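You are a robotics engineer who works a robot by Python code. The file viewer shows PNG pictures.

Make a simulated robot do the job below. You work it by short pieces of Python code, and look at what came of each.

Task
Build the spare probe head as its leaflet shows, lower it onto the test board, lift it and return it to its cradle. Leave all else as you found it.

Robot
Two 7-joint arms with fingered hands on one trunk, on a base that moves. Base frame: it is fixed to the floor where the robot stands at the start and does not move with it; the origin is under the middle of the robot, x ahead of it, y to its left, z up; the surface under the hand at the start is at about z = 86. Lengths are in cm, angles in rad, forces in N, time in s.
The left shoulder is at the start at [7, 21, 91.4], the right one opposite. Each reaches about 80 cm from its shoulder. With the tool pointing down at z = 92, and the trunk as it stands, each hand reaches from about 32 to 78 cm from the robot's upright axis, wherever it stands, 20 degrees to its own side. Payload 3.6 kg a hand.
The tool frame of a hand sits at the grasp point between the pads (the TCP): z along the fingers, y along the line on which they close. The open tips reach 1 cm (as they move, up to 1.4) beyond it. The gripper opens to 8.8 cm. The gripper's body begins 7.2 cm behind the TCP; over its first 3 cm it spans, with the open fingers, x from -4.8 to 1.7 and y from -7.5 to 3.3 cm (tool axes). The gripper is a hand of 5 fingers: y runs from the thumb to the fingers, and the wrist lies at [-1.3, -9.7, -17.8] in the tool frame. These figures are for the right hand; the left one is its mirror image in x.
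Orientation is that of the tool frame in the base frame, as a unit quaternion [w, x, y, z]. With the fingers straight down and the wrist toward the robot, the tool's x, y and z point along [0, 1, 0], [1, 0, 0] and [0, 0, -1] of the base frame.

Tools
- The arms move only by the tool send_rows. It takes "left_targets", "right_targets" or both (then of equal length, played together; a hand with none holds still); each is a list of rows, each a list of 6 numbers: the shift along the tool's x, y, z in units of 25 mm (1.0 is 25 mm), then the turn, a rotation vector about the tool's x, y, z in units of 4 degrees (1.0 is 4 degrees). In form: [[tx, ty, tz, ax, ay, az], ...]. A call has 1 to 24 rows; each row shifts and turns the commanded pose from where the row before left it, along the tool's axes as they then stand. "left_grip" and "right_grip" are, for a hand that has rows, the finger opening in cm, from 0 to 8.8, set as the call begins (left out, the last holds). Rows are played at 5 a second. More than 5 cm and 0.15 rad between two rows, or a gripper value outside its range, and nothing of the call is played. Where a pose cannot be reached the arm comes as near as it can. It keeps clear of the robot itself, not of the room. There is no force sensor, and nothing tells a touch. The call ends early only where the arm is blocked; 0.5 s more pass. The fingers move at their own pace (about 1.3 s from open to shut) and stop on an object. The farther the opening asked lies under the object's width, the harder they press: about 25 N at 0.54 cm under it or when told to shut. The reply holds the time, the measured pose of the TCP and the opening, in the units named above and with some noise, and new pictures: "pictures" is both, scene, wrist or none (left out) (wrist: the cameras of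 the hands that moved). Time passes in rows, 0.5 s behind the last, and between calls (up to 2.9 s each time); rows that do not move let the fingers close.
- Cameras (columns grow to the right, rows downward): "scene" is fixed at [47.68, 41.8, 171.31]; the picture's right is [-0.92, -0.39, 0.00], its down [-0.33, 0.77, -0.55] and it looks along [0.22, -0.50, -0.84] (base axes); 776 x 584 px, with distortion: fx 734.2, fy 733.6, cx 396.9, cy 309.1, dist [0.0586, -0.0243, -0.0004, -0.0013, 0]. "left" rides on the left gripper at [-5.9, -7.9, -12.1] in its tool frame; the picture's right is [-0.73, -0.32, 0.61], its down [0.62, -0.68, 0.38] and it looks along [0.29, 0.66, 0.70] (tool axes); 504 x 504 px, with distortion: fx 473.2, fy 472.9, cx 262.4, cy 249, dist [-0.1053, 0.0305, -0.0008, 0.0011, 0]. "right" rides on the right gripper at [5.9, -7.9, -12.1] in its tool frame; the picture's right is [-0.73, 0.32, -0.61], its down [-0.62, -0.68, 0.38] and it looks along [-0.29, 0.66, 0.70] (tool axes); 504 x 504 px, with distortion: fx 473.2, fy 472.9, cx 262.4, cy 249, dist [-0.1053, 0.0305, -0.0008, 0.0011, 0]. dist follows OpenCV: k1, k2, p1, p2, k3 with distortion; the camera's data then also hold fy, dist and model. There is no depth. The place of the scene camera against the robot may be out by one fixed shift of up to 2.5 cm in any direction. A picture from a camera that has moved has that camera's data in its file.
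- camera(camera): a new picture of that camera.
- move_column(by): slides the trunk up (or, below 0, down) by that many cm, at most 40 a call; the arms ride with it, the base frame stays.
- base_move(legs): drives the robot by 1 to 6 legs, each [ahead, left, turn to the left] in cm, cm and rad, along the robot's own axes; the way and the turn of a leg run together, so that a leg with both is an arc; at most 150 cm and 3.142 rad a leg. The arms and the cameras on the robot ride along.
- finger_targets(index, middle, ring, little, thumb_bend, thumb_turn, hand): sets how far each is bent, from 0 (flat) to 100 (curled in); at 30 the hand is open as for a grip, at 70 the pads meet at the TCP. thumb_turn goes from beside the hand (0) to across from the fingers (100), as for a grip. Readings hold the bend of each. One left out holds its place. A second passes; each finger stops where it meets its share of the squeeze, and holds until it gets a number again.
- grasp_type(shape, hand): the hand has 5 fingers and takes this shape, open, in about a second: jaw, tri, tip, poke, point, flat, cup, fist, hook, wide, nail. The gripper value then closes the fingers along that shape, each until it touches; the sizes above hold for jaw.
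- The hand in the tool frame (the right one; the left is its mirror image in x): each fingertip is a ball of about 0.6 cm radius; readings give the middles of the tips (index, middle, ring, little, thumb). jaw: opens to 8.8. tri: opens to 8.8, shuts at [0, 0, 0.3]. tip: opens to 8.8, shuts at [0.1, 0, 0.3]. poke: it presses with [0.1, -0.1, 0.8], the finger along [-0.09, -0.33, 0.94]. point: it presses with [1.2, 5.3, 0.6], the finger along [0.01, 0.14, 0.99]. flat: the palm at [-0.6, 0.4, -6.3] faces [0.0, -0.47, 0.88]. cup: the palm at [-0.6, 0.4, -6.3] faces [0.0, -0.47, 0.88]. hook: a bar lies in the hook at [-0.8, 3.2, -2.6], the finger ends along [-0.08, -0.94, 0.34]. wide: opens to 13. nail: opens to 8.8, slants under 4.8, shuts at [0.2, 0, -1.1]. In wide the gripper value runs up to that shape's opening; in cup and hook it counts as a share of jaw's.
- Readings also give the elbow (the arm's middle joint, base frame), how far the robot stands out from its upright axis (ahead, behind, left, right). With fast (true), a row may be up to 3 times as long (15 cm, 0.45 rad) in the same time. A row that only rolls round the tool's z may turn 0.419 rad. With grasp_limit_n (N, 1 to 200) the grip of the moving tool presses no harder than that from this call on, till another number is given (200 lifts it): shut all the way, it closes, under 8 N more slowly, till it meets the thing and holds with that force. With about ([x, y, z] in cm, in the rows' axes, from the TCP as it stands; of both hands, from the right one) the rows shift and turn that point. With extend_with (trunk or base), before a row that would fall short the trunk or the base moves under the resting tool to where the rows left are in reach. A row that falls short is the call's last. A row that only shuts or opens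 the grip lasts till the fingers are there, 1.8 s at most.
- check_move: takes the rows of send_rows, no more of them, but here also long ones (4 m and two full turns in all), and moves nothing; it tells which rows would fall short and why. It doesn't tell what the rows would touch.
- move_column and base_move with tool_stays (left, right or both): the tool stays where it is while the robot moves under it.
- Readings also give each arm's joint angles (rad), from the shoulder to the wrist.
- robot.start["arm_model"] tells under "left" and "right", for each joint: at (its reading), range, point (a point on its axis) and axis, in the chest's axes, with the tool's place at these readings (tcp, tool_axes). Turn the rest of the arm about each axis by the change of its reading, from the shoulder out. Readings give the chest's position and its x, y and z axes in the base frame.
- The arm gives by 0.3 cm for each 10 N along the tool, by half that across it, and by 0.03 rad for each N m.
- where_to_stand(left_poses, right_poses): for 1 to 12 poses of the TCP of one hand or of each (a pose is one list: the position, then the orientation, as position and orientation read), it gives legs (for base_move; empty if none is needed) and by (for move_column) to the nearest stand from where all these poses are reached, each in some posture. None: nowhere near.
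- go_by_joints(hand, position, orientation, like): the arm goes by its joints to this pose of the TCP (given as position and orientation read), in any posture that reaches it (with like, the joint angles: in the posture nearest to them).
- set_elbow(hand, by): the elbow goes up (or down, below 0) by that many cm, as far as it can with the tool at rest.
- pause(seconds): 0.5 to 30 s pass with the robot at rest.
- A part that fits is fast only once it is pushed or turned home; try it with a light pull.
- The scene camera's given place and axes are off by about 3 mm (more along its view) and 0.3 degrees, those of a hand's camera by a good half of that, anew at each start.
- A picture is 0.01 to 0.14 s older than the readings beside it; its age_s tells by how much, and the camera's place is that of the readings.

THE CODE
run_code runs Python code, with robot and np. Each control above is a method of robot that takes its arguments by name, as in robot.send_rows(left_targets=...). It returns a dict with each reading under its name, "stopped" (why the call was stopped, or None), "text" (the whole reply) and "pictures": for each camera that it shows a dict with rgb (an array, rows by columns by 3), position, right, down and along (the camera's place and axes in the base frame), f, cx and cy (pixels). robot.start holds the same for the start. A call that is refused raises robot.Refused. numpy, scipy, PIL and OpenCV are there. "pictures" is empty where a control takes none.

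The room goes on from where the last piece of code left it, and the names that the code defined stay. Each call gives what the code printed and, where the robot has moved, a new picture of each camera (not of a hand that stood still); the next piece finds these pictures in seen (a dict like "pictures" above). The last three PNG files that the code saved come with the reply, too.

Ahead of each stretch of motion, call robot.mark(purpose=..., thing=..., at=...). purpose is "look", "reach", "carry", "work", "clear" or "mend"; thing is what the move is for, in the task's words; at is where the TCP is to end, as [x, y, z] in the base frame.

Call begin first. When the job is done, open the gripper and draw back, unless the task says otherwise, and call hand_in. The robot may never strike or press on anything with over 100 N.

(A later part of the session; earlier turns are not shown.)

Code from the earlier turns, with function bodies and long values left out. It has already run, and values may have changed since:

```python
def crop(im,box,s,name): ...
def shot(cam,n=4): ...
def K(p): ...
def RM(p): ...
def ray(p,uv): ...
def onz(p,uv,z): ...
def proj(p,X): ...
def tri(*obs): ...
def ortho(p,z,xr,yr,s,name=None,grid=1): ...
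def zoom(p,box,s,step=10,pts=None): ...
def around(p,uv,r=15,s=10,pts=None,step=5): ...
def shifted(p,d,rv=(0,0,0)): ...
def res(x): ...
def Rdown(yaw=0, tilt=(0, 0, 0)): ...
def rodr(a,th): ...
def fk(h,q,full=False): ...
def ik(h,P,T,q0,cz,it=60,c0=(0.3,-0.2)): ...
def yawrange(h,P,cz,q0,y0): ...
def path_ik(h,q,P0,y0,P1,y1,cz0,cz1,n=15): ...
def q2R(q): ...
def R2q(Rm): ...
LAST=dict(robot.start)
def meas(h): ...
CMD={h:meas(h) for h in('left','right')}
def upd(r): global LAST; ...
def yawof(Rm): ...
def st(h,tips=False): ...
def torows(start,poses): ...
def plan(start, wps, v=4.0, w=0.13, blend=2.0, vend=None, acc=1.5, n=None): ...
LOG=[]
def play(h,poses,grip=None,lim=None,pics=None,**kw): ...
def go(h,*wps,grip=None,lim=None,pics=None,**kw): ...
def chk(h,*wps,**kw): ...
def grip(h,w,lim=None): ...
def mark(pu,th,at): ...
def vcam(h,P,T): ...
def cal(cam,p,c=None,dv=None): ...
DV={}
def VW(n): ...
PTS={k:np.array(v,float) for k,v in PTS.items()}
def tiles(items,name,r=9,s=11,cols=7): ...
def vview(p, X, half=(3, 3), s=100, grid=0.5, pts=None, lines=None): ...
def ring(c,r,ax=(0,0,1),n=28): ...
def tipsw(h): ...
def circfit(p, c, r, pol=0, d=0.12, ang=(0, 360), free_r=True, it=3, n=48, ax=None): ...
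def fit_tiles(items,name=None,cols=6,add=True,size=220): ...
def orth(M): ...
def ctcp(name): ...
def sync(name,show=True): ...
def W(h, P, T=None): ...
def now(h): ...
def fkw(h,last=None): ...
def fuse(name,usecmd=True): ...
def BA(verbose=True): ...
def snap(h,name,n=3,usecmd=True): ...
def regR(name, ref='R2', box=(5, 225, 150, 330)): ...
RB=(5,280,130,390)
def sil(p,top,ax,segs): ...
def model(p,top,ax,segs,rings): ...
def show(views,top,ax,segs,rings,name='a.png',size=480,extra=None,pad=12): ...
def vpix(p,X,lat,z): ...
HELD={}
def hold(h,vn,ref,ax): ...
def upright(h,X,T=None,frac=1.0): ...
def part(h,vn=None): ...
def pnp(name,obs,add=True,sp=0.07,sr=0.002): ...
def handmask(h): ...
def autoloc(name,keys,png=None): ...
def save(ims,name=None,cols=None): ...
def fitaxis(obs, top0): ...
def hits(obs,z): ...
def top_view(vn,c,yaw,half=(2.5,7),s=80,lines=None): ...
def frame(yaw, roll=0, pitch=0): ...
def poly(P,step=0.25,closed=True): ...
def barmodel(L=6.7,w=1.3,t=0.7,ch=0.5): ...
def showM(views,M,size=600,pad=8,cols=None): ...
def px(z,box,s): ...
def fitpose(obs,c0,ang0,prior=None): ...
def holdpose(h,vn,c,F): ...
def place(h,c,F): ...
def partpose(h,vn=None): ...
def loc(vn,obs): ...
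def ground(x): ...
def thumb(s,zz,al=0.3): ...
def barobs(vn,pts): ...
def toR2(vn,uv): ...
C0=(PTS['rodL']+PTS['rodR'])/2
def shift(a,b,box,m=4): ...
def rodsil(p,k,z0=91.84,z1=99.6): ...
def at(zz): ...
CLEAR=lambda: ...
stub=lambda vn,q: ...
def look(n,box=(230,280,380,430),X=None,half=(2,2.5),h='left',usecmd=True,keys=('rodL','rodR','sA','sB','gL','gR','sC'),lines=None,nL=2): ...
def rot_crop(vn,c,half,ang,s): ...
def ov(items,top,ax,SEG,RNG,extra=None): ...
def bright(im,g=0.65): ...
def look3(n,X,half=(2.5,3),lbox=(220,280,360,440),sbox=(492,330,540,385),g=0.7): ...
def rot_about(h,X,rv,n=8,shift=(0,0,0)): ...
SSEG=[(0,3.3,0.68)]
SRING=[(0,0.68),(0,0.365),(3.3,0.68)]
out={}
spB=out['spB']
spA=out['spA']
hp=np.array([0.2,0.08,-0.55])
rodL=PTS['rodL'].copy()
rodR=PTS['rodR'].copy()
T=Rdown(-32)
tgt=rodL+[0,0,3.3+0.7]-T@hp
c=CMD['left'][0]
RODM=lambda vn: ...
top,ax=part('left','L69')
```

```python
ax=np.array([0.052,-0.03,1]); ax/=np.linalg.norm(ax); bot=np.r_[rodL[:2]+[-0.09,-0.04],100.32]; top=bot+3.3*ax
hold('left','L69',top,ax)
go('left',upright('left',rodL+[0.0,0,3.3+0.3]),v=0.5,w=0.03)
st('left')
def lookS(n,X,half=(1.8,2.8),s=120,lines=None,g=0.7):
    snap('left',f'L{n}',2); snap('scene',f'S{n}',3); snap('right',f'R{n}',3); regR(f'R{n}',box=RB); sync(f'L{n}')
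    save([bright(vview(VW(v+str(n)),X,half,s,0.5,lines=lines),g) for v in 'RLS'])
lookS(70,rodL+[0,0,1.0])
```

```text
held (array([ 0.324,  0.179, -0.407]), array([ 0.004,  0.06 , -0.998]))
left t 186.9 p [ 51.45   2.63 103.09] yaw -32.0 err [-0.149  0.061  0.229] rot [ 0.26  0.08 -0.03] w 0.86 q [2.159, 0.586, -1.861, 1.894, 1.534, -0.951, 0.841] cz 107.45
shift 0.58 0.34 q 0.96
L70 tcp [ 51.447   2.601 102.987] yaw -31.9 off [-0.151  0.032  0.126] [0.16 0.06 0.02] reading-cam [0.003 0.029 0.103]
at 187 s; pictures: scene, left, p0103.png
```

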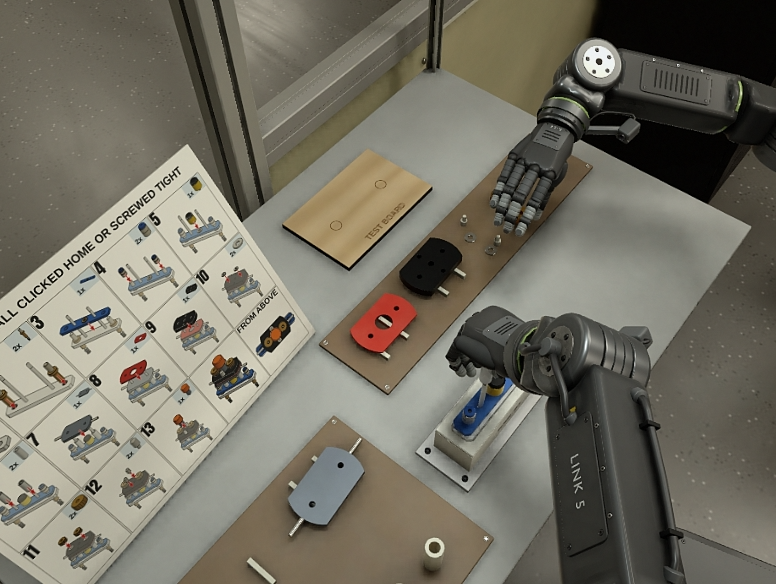

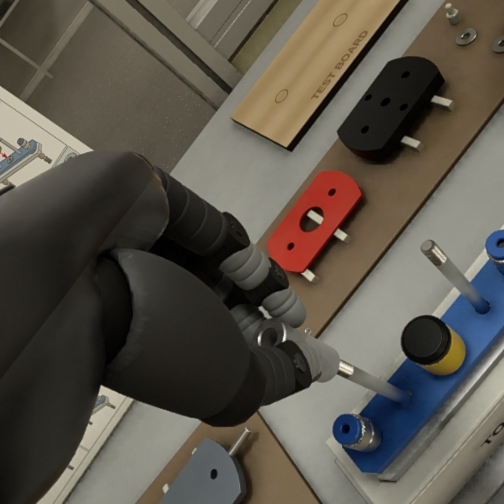

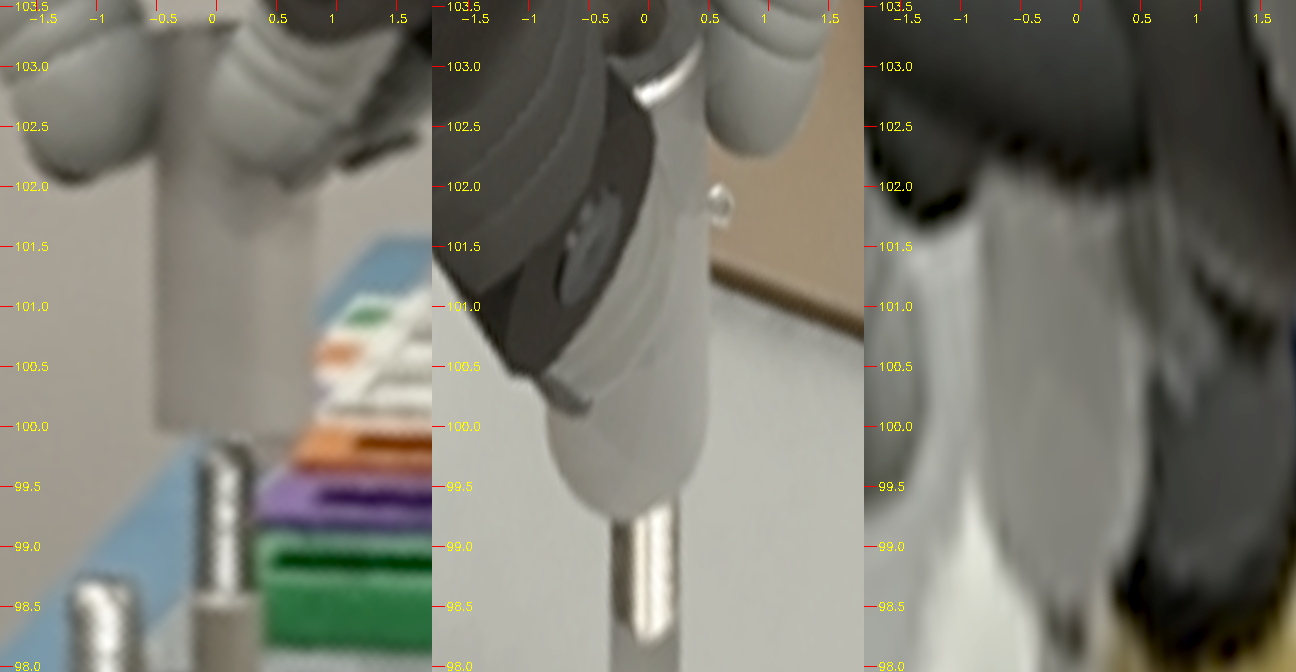

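```python
c=CMD['left'][0].copy()
play('left',[(c+[-0.05,-0.14,-0.05],CMD['left'][1]),(c+[-0.05,-0.14,-0.2],CMD['left'][1]),(c+[-0.04,-0.12,-0.5],CMD['left'][1]),(c+[-0.02,-0.1,-0.9],CMD['left'][1])])
st('left'); lookS(71,rodL+[0,0,0.5])
```

```text
left t 188.2 p [ 51.36   2.36 102.03] yaw -32.0 err [-0.219 -0.109  0.069] rot [ 0.26  0.08 -0.03] w 0.87 q [2.159, 0.583, -1.887, 1.909, 1.513, -0.927, 0.866] cz 107.43
shift 0.72 0.25 q 0.97
L71 tcp [ 51.384   2.419 102.047] yaw -31.9 off [-0.195 -0.049  0.086] [0.15 0.06 0.01] reading-cam [-0.024 -0.059 -0.017]
at 188 s; pictures: scene, left, p0104.png
```

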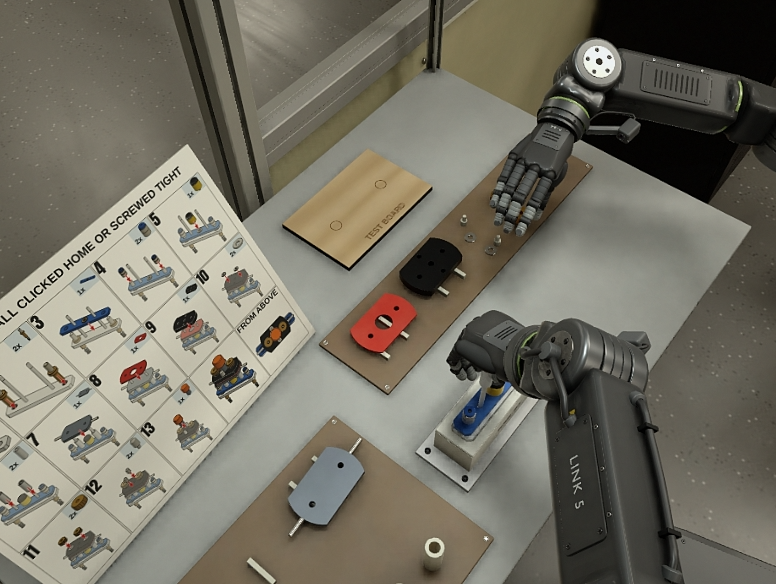

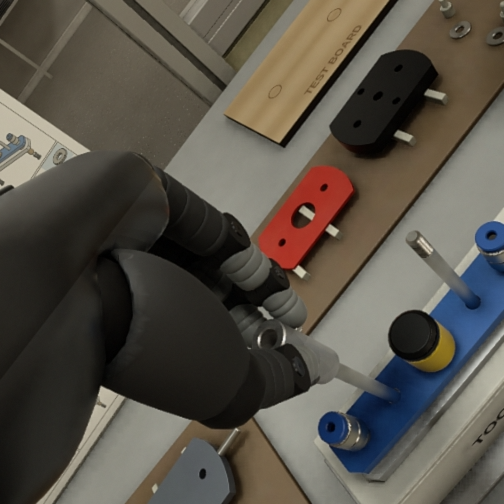

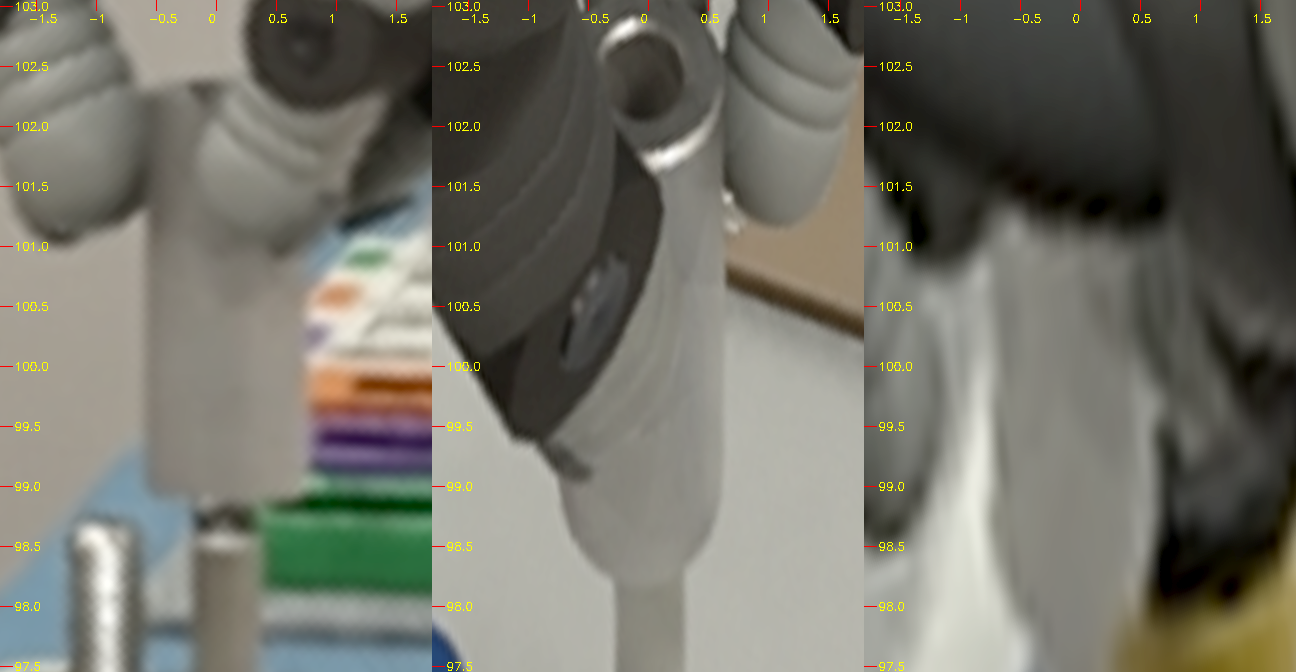

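```python
c=CMD['left'][0].copy()
go('left',c+[0.02,0,-5.7],v=1.2,acc=0.6)
st('left'); snap('right','R72',2); regR('R72',box=RB); snap('left','L72',1)
e=meas('left')[0]-CMD['left'][0]
if e[2]<0.35:
    mark('clear','spacer',c+[0,0,0])
    grip('left',2.4)
    T=Rdown(-20); hp=np.array([0.28,0.14,-0.6]); tgt=spA-T@hp; mark('reach','spacer',tgt)
    go('left',c+[0,0,0.5],(np.array([56.5,17,100.5]),Rdown(-25)),W('left',tgt+[0,-0.3,3.5],T),W('left',tgt+[0,0,1.8],T),v=4,blend=2.2)
    st('left'); snap('left','L73',3); sync('L73'); snap('right','R73',3); regR('R73',box=RB)
    p=VW('L73'); c,r=circfit(p,spA,0.68,d=0.25); c,r=circfit(p,c,0.68,d=0.1); print(c,r,spA)
    M=model(p,c,(0,0,1),SSEG,SRING); uv=proj(p,M)
    save([around(p,uv.mean(0),50,6,pts=uv,step=10),bright(vview(VW('R72'),C0[:2].tolist()+[96],(3,4),75),0.7),bright(vview(VW('R73'),C0[:2].tolist()+[96],(3,4),75),0.7)])
```

```text
left t 190.1 p [51.33  2.55 96.6 ] yaw -32.0 err [-0.269  0.081  0.339] rot [ 0.26  0.08 -0.03] w 1.06 q [2.079, 0.581, -1.957, 1.963, 1.34, -0.855, 0.983] cz 107.24
shift 0.86 0.08 q 0.97
left t 195.4 p [60.53 30.08 91.27] yaw -20.0 err [-0.302 -0.068  0.156] rot [ 0.41  0.09 -0.03] w 2.55 q [1.937, 1.014, -2.028, 1.562, 1.642, -0.794, 0.195] cz 107.33
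L73 tcp [60.612 30.142 91.252] yaw -20.0 off [-0.22  -0.006  0.138] [0.26 0.11 0.03] reading-cam [-0.082 -0.062  0.018]
shift 0.23 0.91 q 0.98
[60.852 30.254 90.   ] 0.6901154762059887 [60.864 30.314 90.   ]
at 195 s; pictures: scene, left, p0105.png
```

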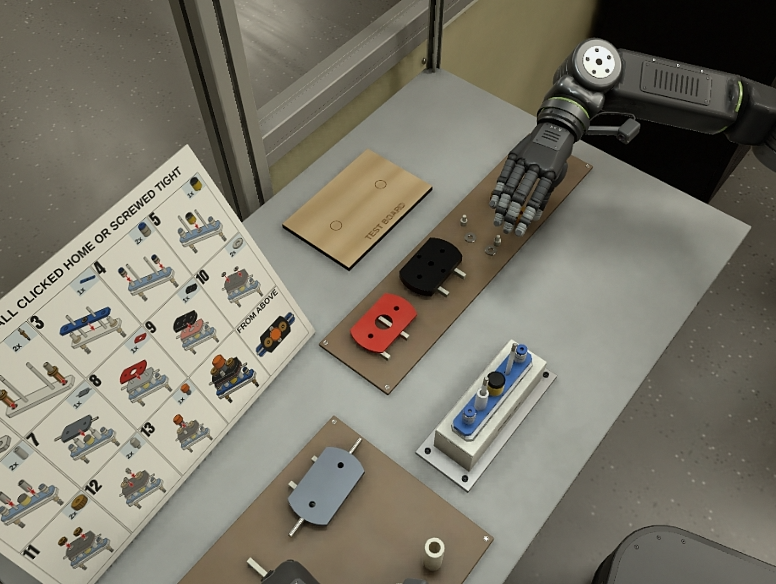

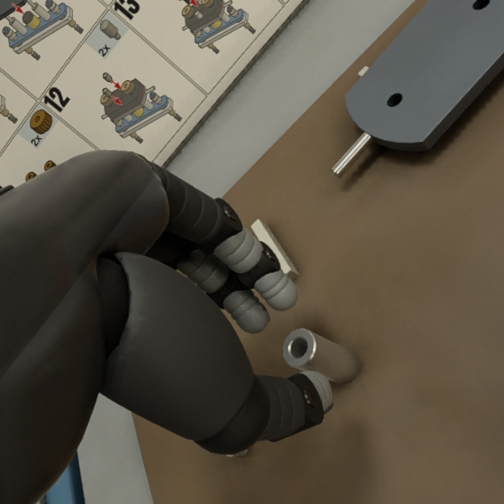

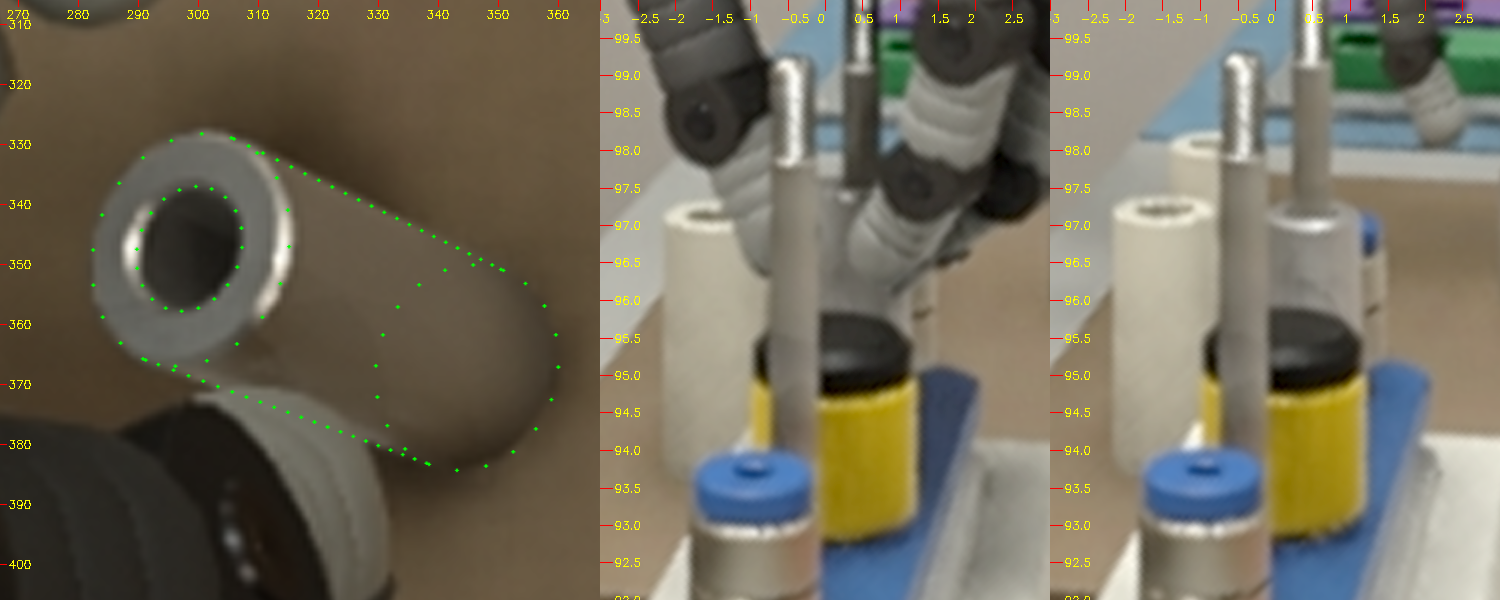

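```python
spA=c.copy(); hp=np.array([0.27,0.13,-0.55]); T=Rdown(-20); tgt=spA-T@hp
go('left',W('left',tgt+[0,0,1.0],T),W('left',tgt,T),v=1.0,blend=0.5)
grip('left',0.72,8); st('left')
T=Rdown(-32); tgt=rodR+[0,0,3.3+0.7]-T@hp
mark('carry','spacer',rodR+[0,0,-3.6])
c=CMD['left'][0]
go('left',c+[0,0,4.5],(np.array([55,11,104.5]),Rdown(-27)),W('left',tgt+[0,0,0.8],T),W('left',tgt,T),v=4,blend=2.5)
st('left')
lookS(74,rodR+[0,0,1.5],lines=[ring(rodR,0.3,n=8)])
```

```text
left t 197.9 p [60.52 30.01 89.55] yaw -20.1 err [-0.337 -0.041  0.238] rot [-0.09  0.01 -0.08] w 1.09 q [1.897, 1.016, -2.03, 1.562, 1.625, -0.75, 0.204] cz 107.33
left t 202.1 p [ 49.76  -3.04 103.2 ] yaw -32.3 err [-0.376 -0.054  0.137] rot [ 0.1   0.41 -0.23] w 0.84 q [2.182, 0.408, -1.854, 1.815, 1.607, -0.979, 0.915] cz 107.47
shift 0.79 0.11 q 0.97
L74 tcp [ 49.869  -2.968 103.141] yaw -32.1 off [-0.267  0.019  0.078] [ 0.1   0.27 -0.11] reading-cam [-0.109 -0.072  0.059]
at 202 s; pictures: scene, left, p0106.png
```

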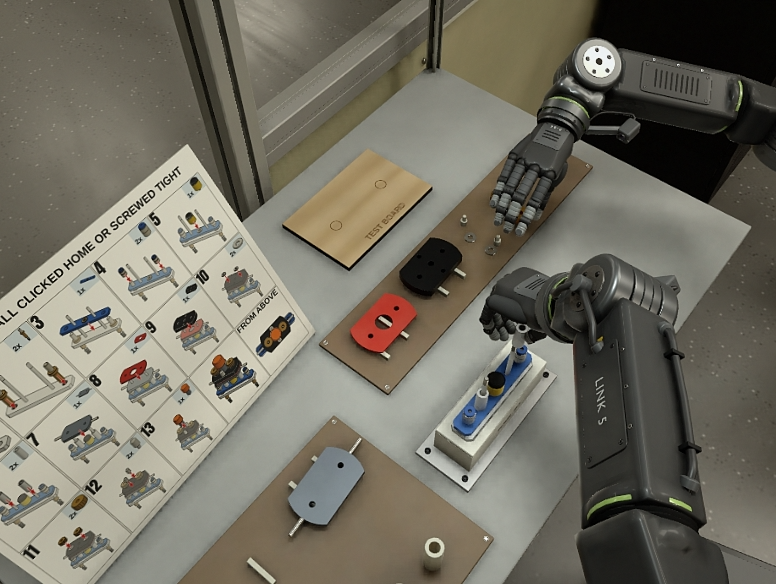

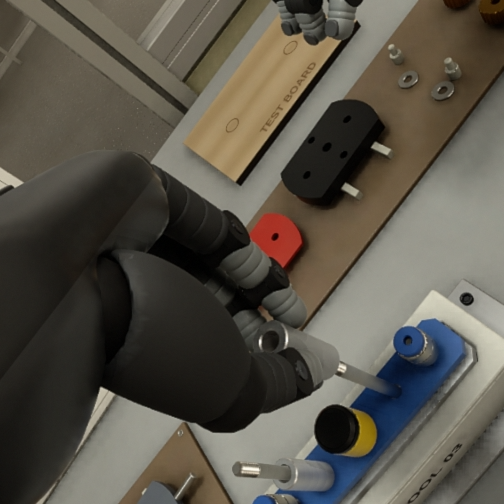

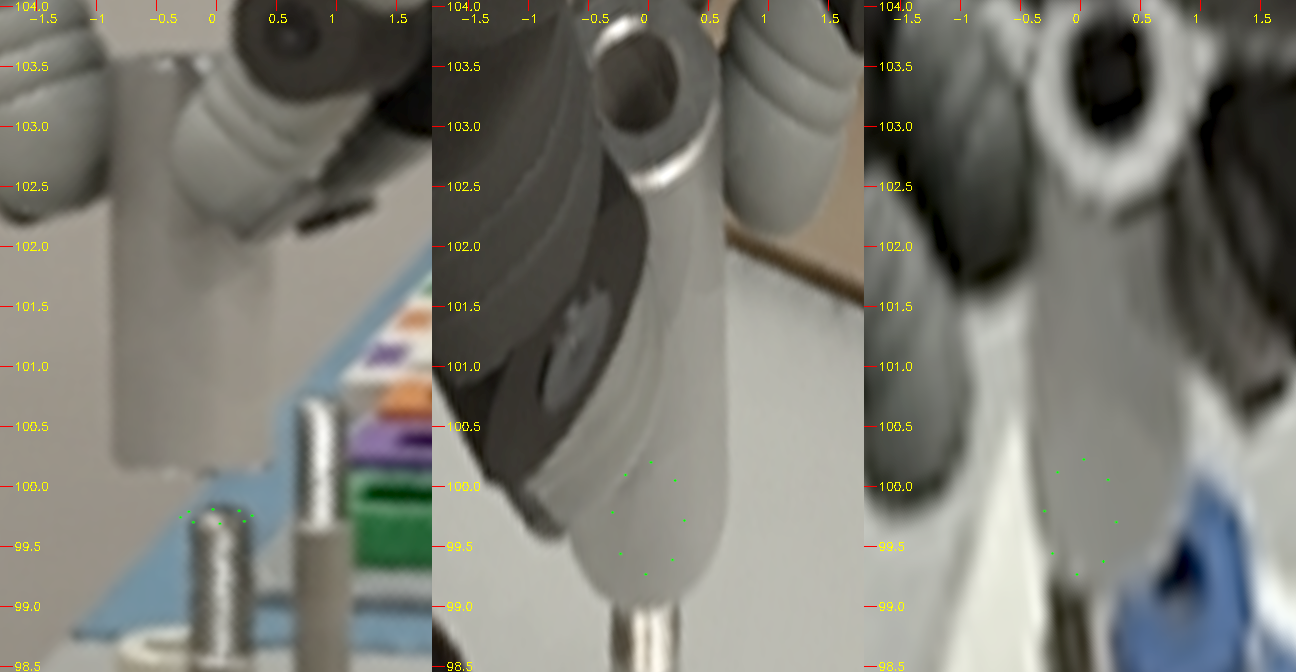

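```python
go('left',CMD['left'][0]+[0.2,-0.02,-0.3],v=0.3)
st('left'); lookS(75,rodR+[0,0,1.0])
```

```text
left t 203.1 p [ 50.04  -3.08 102.88] yaw -32.3 err [-0.296 -0.074  0.117] rot [ 0.1   0.41 -0.23] w 0.83 q [2.175, 0.407, -1.855, 1.81, 1.604, -0.976, 0.911] cz 107.47
shift 0.85 0.08 q 0.96
L75 tcp [ 50.079  -2.979 102.851] yaw -32.1 off [-0.257  0.027  0.087] [ 0.08  0.27 -0.11] reading-cam [-0.039 -0.101  0.029]
at 203 s; pictures: scene, p0107.png
```

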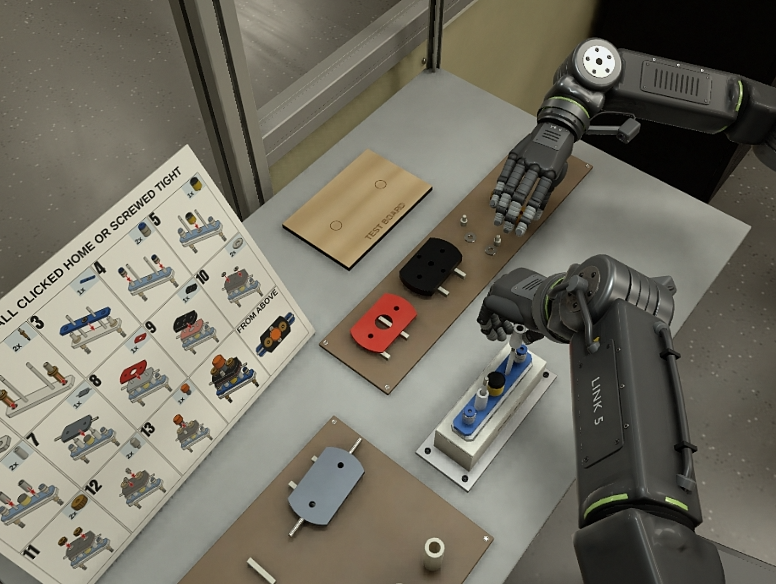

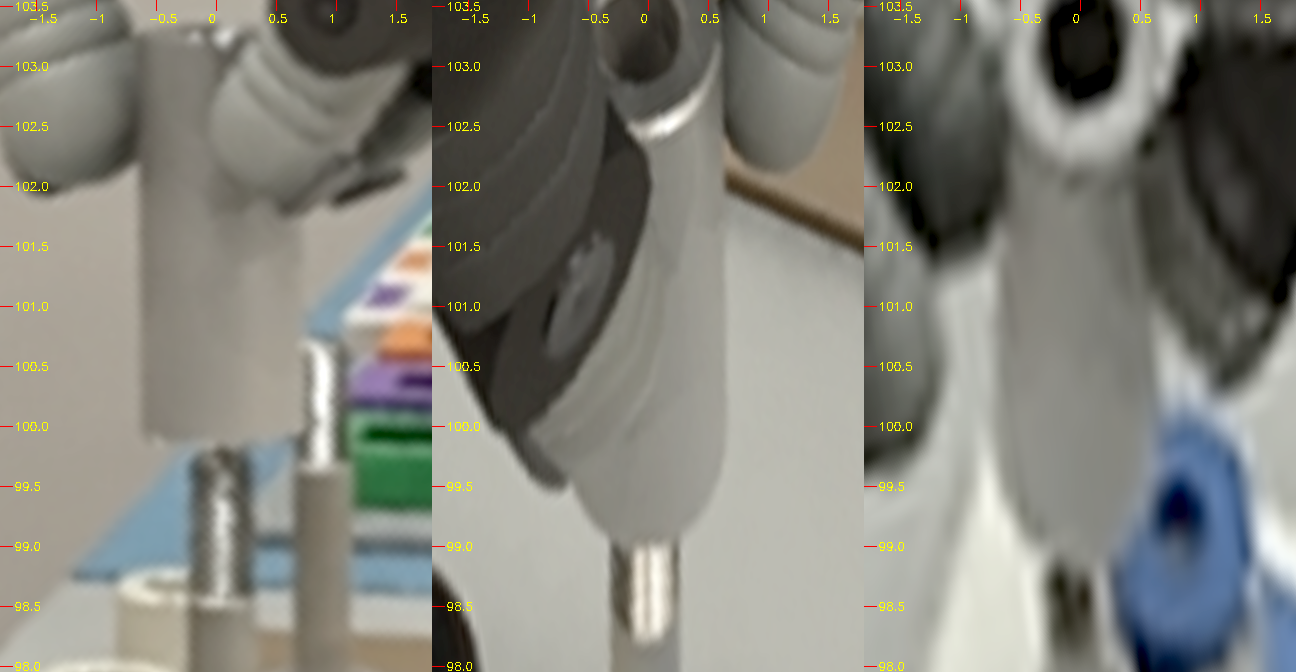

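```python
c=CMD['left'][0].copy()
go('left',c+[0.0,0,-1.0],v=0.35); st('left')
e=meas('left')[0]-CMD['left'][0]
if e[2]<0.33:
    go('left',c+[0.02,0,-6.55],v=1.2,acc=0.6); st('left')
snap('right','R76',2); regR('R76',box=RB); snap('left','L76',1)
save([bright(vview(VW('R76'),rodR+[0,0,-3.5],(3,4),75),0.7),VW('L76')['rgb']])
gc=(PTS['gR']+PTS['gL'])/2
save([top_view('S67',gc,-10,(4.5,8),60),top_view('L73',gc,-10,(4.5,8),60)])
```

```text
left t 204.5 p [ 49.95  -2.92 101.85] yaw -32.3 err [-0.386  0.086  0.087] rot [ 0.1   0.41 -0.23] w 0.64 q [2.159, 0.407, -1.868, 1.827, 1.571, -0.96, 0.935] cz 107.47
left t 206.4 p [50.14 -3.04 96.41] yaw -32.3 err [-0.216 -0.034  0.197] rot [ 0.1   0.41 -0.23] w 0.68 q [2.093, 0.393, -1.946, 1.876, 1.424, -0.881, 1.049] cz 107.4
shift 0.82 0.06 q 0.96
at 206 s; pictures: scene, left, p0108.png, p0109.png
```

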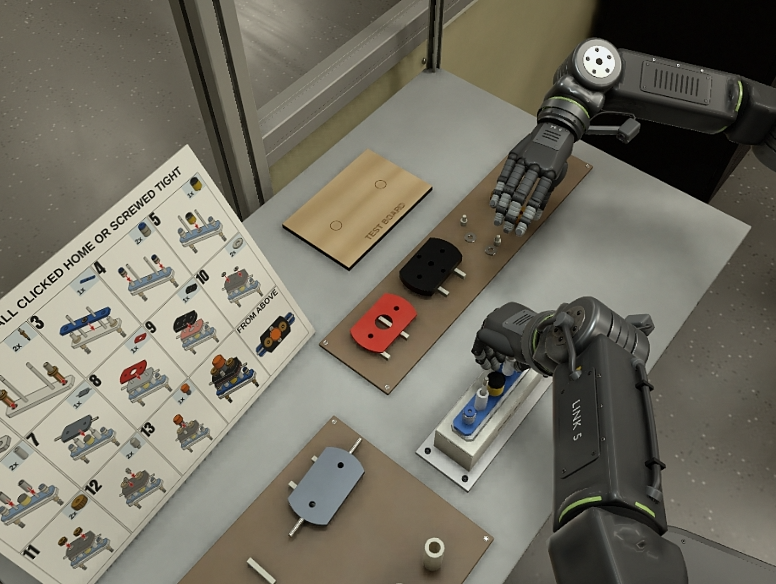

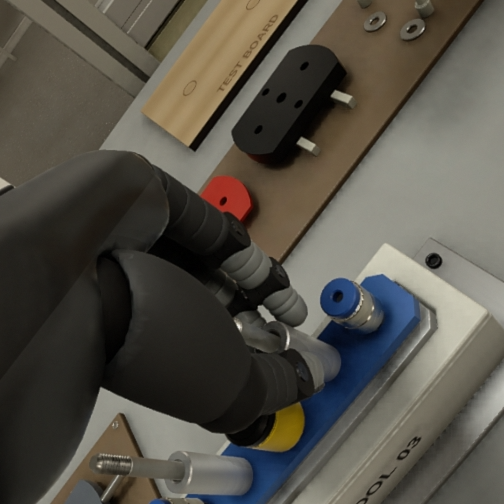

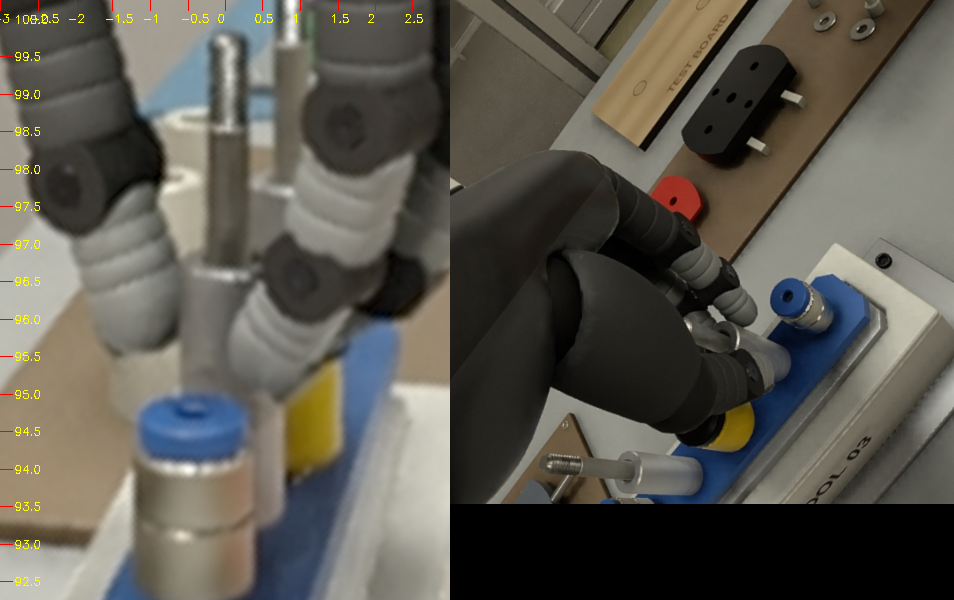

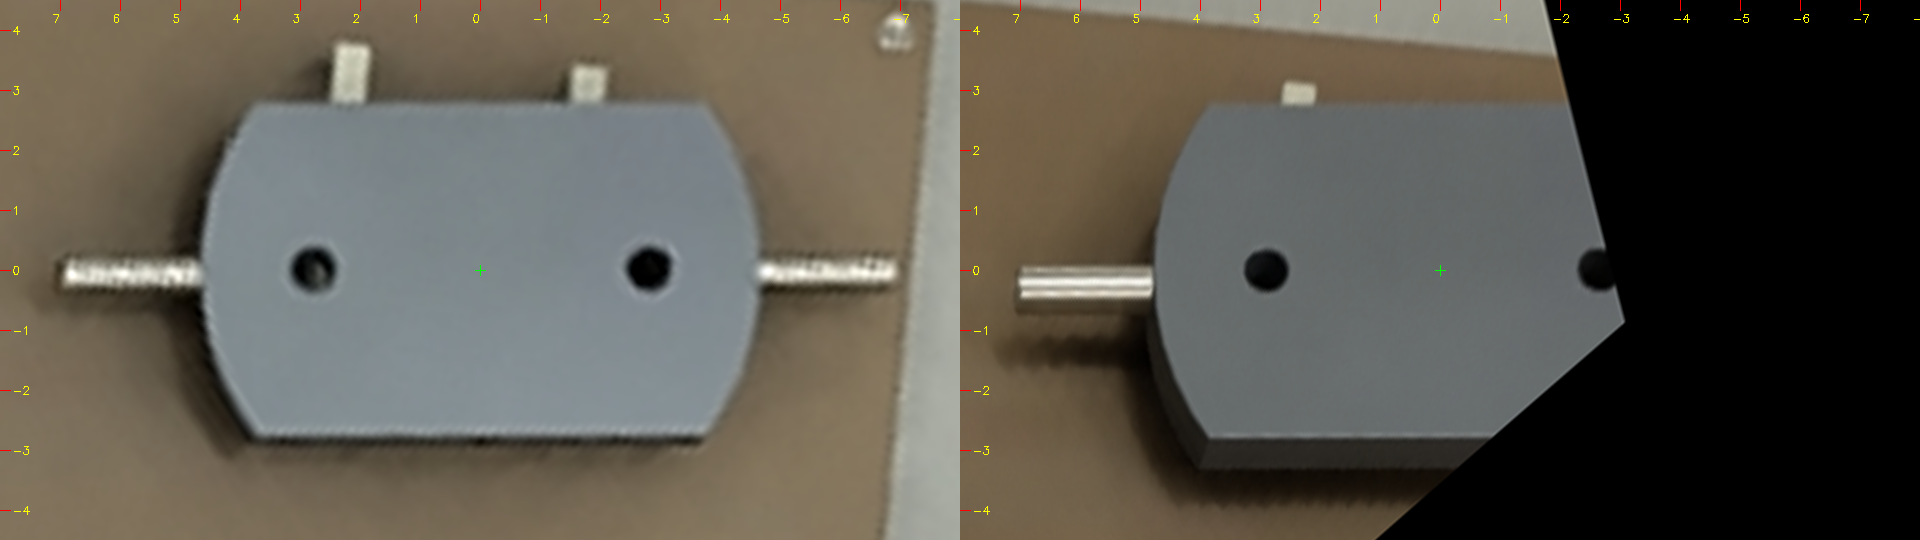

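```python
seen_=set()
for h,c,L in LOG:
    if h=='left':
        w=round(L['left_gripper_width'],1)
        if w>2.0 and w not in seen_: seen_.add(w); print(w,L['left_fingertips'],L['left_bend'])
print(LAST['right_fingertips'],LAST['right_bend'])
save([VW(v)['rgb'] for v in ('L69','L74','L67')])
```

```text
8.8 [[-0.51, 4.89, 0.18], [0.9, 5.06, 0.32], [2.28, 4.97, -0.06], [3.57, 4.8, -1.61], [-0.01, -5.0, 0.13]] [30.0, 30.0, 30.0, 30.0, 30.0, 97.0]
3.1 [[-0.8, 2.06, 0.28], [0.71, 2.09, 0.25], [2.08, -0.61, -4.58], [3.02, -0.72, -5.25], [0.01, -2.1, 0.25]] [56.0, 57.0, 95.0, 96.0, 56.0, 100.0]
2.2 [[-0.65, 1.66, 0.33], [0.68, 1.71, 0.37], [2.08, -0.61, -4.58], [3.02, -0.72, -5.25], [-0.03, -1.67, 0.22]] [60.0, 59.0, 95.0, 96.0, 60.0, 100.0]
4.3 [[-0.55, 2.75, 0.38], [0.94, 2.83, 0.35], [2.24, 2.77, 0.01], [3.6, 3.06, -1.12], [-0.03, -2.87, 0.23]] [50.0, 50.0, 50.0, 50.0, 52.0, 100.0]
3.6 [[-0.46, 2.22, 0.33], [0.9, 2.46, 0.3], [2.25, 2.59, 0.06], [3.59, 2.63, -1.14], [0.06, -2.47, 0.24]] [55.0, 54.0, 53.0, 53.0, 53.0, 100.0]
2.3 [[-0.47, 1.75, 0.25], [0.89, 1.62, 0.35], [2.29, 1.5, 0.08], [3.59, 1.37, -1.01], [-0.13, -1.8, 0.13]] [60.0, 61.0, 62.0, 65.0, 59.0, 100.0]
4.1 [[-0.49, 2.68, 0.36], [0.9, 2.65, 0.28], [2.45, 2.66, 0.04], [3.54, 2.91, -0.99], [-0.01, -2.88, 0.22]] [50.0, 51.0, 51.0, 51.0, 53.0, 100.0]
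3.0 [[-0.51, 1.96, 0.33], [0.85, 2.15, 0.31], [2.43, 2.1, -0.04], [3.64, 2.34, -1.04], [0.0, -2.25, 0.24]] [57.0, 56.0, 57.0, 56.0, 56.0, 100.0]
2.7 [[-0.66, 1.87, 0.38], [0.92, 1.94, 0.29], [2.24, 1.92, 0.06], [3.65, 2.2, -1.0], [0.0, -2.01, 0.19]] [58.0, 58.0, 58.0, 58.0, 57.0, 100.0]
2.8 [[-0.66, 1.87, 0.38], [0.92, 1.94, 0.29], [2.36, 2.03, -0.06], [3.65, 2.2, -1.0], [0.0, -2.01, 0.19]] [58.0, 58.0, 58.0, 57.0, 57.0, 100.0]
2.4 [[-0.43, 1.73, 0.25], [0.86, 1.68, 0.29], [2.34, 1.78, 0.06], [3.58, 1.96, -0.99], [0.01, -1.81, 0.16]] [60.0, 60.0, 60.0, 60.0, 59.0, 100.0]
3.9 [[-0.49, 2.55, 0.3], [0.84, 2.58, 0.29], [2.34, 2.55, 0.1], [3.55, 2.84, -0.98], [0.05, -2.52, 0.18]] [52.0, 52.0, 52.0, 52.0, 54.0, 100.0]
3.5 [[-0.48, 2.29, 0.23], [0.94, 2.35, 0.25], [2.33, 2.3, 0.05], [3.51, 2.5, -1.0], [-0.02, -2.39, 0.23]] [55.0, 55.0, 54.0, 55.0, 54.0, 100.0]
2.9 [[-0.61, 1.99, 0.28], [0.75, 2.14, 0.35], [2.33, 2.16, 0.09], [3.59, 2.21, -1.0], [0.1, -2.12, 0.23]] [57.0, 57.0, 57.0, 57.0, 57.0, 100.0]
2.5 [[-0.51, 1.7, 0.31], [0.93, 1.77, 0.36], [2.25, 1.77, -0.08], [3.56, 1.96, -0.99], [-0.02, -1.87, 0.17]] [60.0, 59.0, 59.0, 59.0, 59.0, 100.0]
[[0.58, 4.9, 0.25], [-0.9, 5.05, 0.3], [-2.21, 4.97, -0.05], [-3.62, 4.81, -1.56], [-0.02, -5.04, 0.09]] [30.0, 30.0, 30.0, 30.0, 30.0, 97.0]
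at 206 s; pictures: p0110.png
```

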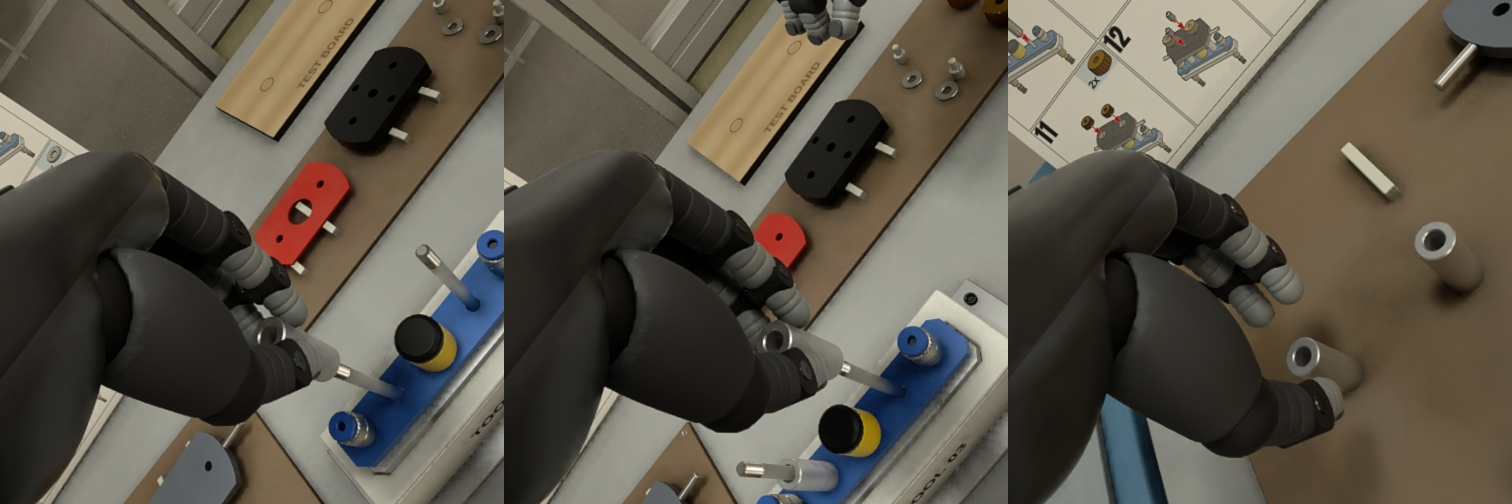

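```python
c=CMD['left'][0].copy(); T=Rdown(-10); gc=(PTS['gR']+PTS['gL'])/2; gc[2]=88.1
tgt=gc-T@np.array([0.1,0,0])+[0,0,0.05]
mark('reach','grey plate',tgt)
ps=[CMD['left']]*2+plan(CMD['left'],[c+[0,0,6.3],(np.array([57,7,102.5]),Rdown(-22)),W('left',tgt+[-0.3,-0.3,4.5],T),W('left',tgt+[0,0,2.0],T)],v=4,blend=2.2)
play('left',ps,grip=7.2); st('left',True)
snap('left','L77',3); snap('right','R77',3); regR('R77',box=RB); snap('scene','S77',2); autoloc('L77',['gL','gR','sE','sC'][:2]); sync('L77')
save([top_view('L77',gc,-10,(4.5,8),60),bright(vview(VW('R77'),np.r_[C0[:2],95.5],(3,4.5),60),0.7)])
```

```text
left t 211.1 p [65.03 16.76 90.14] yaw -10.0 err [-0.359  0.107  0.077] rot [ 0.12 -0.14 -0.08] w 7.33 q [1.904, 0.62, -2.072, 1.471, 1.398, -0.794, 0.819] cz 107.46
  tips [[-0.63, 4.19, 0.36], [0.92, 4.17, 0.29], [2.23, 4.21, -0.04], [3.59, 4.34, -1.42], [-0.06, -4.19, 0.29]] bend [37.0, 38.0, 37.0, 38.0, 36.0, 98.0]
shift 0.36 0.19 q 0.97
L77 dv [-0.01 -0.07 -0.01] [-0.02 -0.04  0.01] {'gR': 0.1}
L77 tcp [65.083 16.645 90.132] yaw -9.9 off [-0.306 -0.008  0.069] [ 0.05 -0.06 -0.04] reading-cam [-0.053  0.115  0.008]
at 211 s; pictures: scene, left, p0111.png
```

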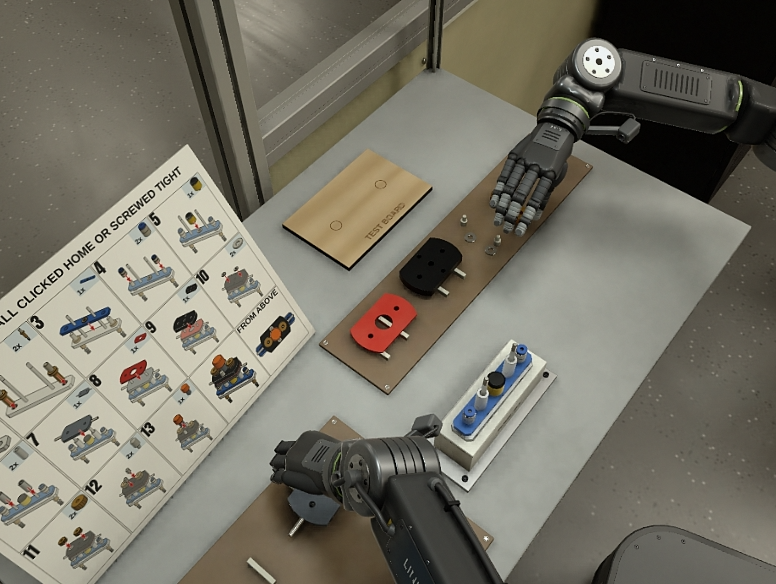

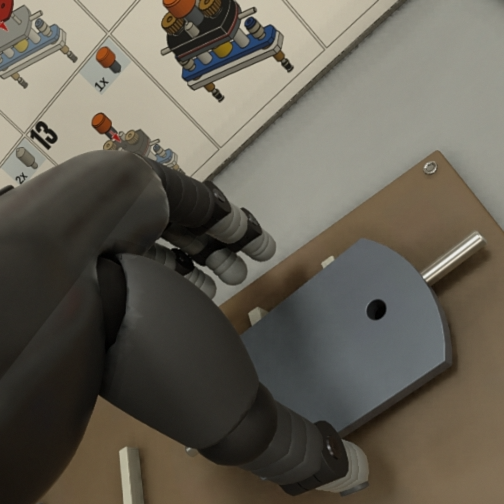

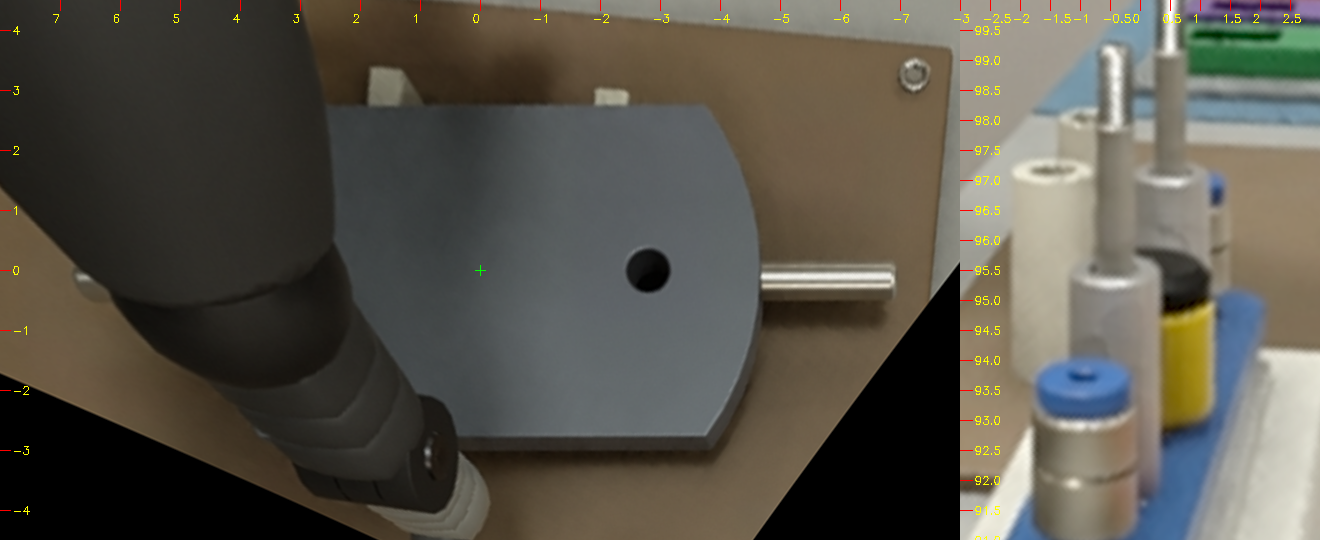

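```python
tgt=gc-T@np.array([0.1,0,0])+[0,0,0.07]
go('left',W('left',tgt,T),v=1.0); st('left')
grip('left',5.1,12); st('left',True)
snap('left','L78',2); sync('L78')
mark('carry','grey plate',(C0[0],C0[1],97))
go('left',CMD['left'][0]+[0,0,1.5],v=0.8); st('left',True)
snap('left','L79',2); sync('L79'); snap('right','R79',2); regR('R79',box=RB); snap('scene','S79',2)
def plateM(c,F,t=0.6,L=4.65,Wd=2.77,holes=((2.8,0,0.36),(-2.8,0,0.36)),bottom=True):
    a=np.arcsin(Wd/L); th=np.linspace(-a,a,9); x=np.linspace(-L*np.cos(a),L*np.cos(a),12)
    o=np.r_[np.c_[L*np.cos(th),L*np.sin(th)],np.c_[-L*np.cos(th),L*np.sin(th)],np.c_[x,0*x+Wd],np.c_[x,0*x-Wd]]
    M=[np.c_[o,0*o[:,0]]]+([np.c_[o,0*o[:,0]-t]] if bottom else [])
    for u,v,r in holes: M.append(ring([u,v,0],r,n=10))
    return np.array(c)+np.concatenate(M)@F.T
holdpose('left','L78',gc,frame(-10)); c,F=partpose('left','L79')
showM(['L79','R79','S79'],plateM(c,F),size=620)
```

```text
left t 212.0 p [65.19 16.82 88.37] yaw -10.0 err [-0.247  0.131  0.269] rot [-0.02  0.03 -0.02] w 7.33 q [1.864, 0.614, -2.075, 1.456, 1.377, -0.77, 0.826] cz 107.46
left t 213.6 p [65.2  16.82 88.34] yaw -10.0 err [-0.237  0.131  0.239] rot [-0.02  0.03 -0.02] w 5.18 q [1.862, 0.614, -2.075, 1.456, 1.375, -0.77, 0.827] cz 107.46
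  tips [[-0.5, 3.14, 0.25], [0.94, 3.19, 0.3], [2.28, 3.08, 0.03], [3.68, 2.79, -1.03], [-0.15, -3.29, 0.23]] bend [47.0, 47.0, 47.0, 52.0, 47.0, 99.0]
L78 tcp [65.231 16.805 88.211] yaw -9.9 off [-0.206  0.116  0.11 ] [-0.01  0.04  0.08] reading-cam [-0.031  0.015  0.129]
left t 215.6 p [65.16 16.63 89.63] yaw -10.0 err [-0.277 -0.059  0.029] rot [-0.02  0.03 -0.02] w 5.24 q [1.908, 0.607, -2.093, 1.459, 1.421, -0.78, 0.812] cz 107.41
  tips [[-0.47, 3.14, 0.36], [0.94, 3.19, 0.3], [2.29, 2.78, 0.01], [3.68, 2.79, -1.03], [-0.02, -3.33, 0.37]] bend [47.0, 46.0, 50.0, 52.0, 46.0, 100.0]
L79 tcp [65.198 16.673 89.648] yaw -9.9 off [-0.24  -0.016  0.047] [0.04 0.06 0.02] reading-cam [-0.038 -0.043 -0.018]
shift 0.32 0.18 q 0.97
in hand [-0.039 -0.077  0.111] [-0.086  0.083  0.122]
at 216 s; pictures: scene, left, p0112.png
```

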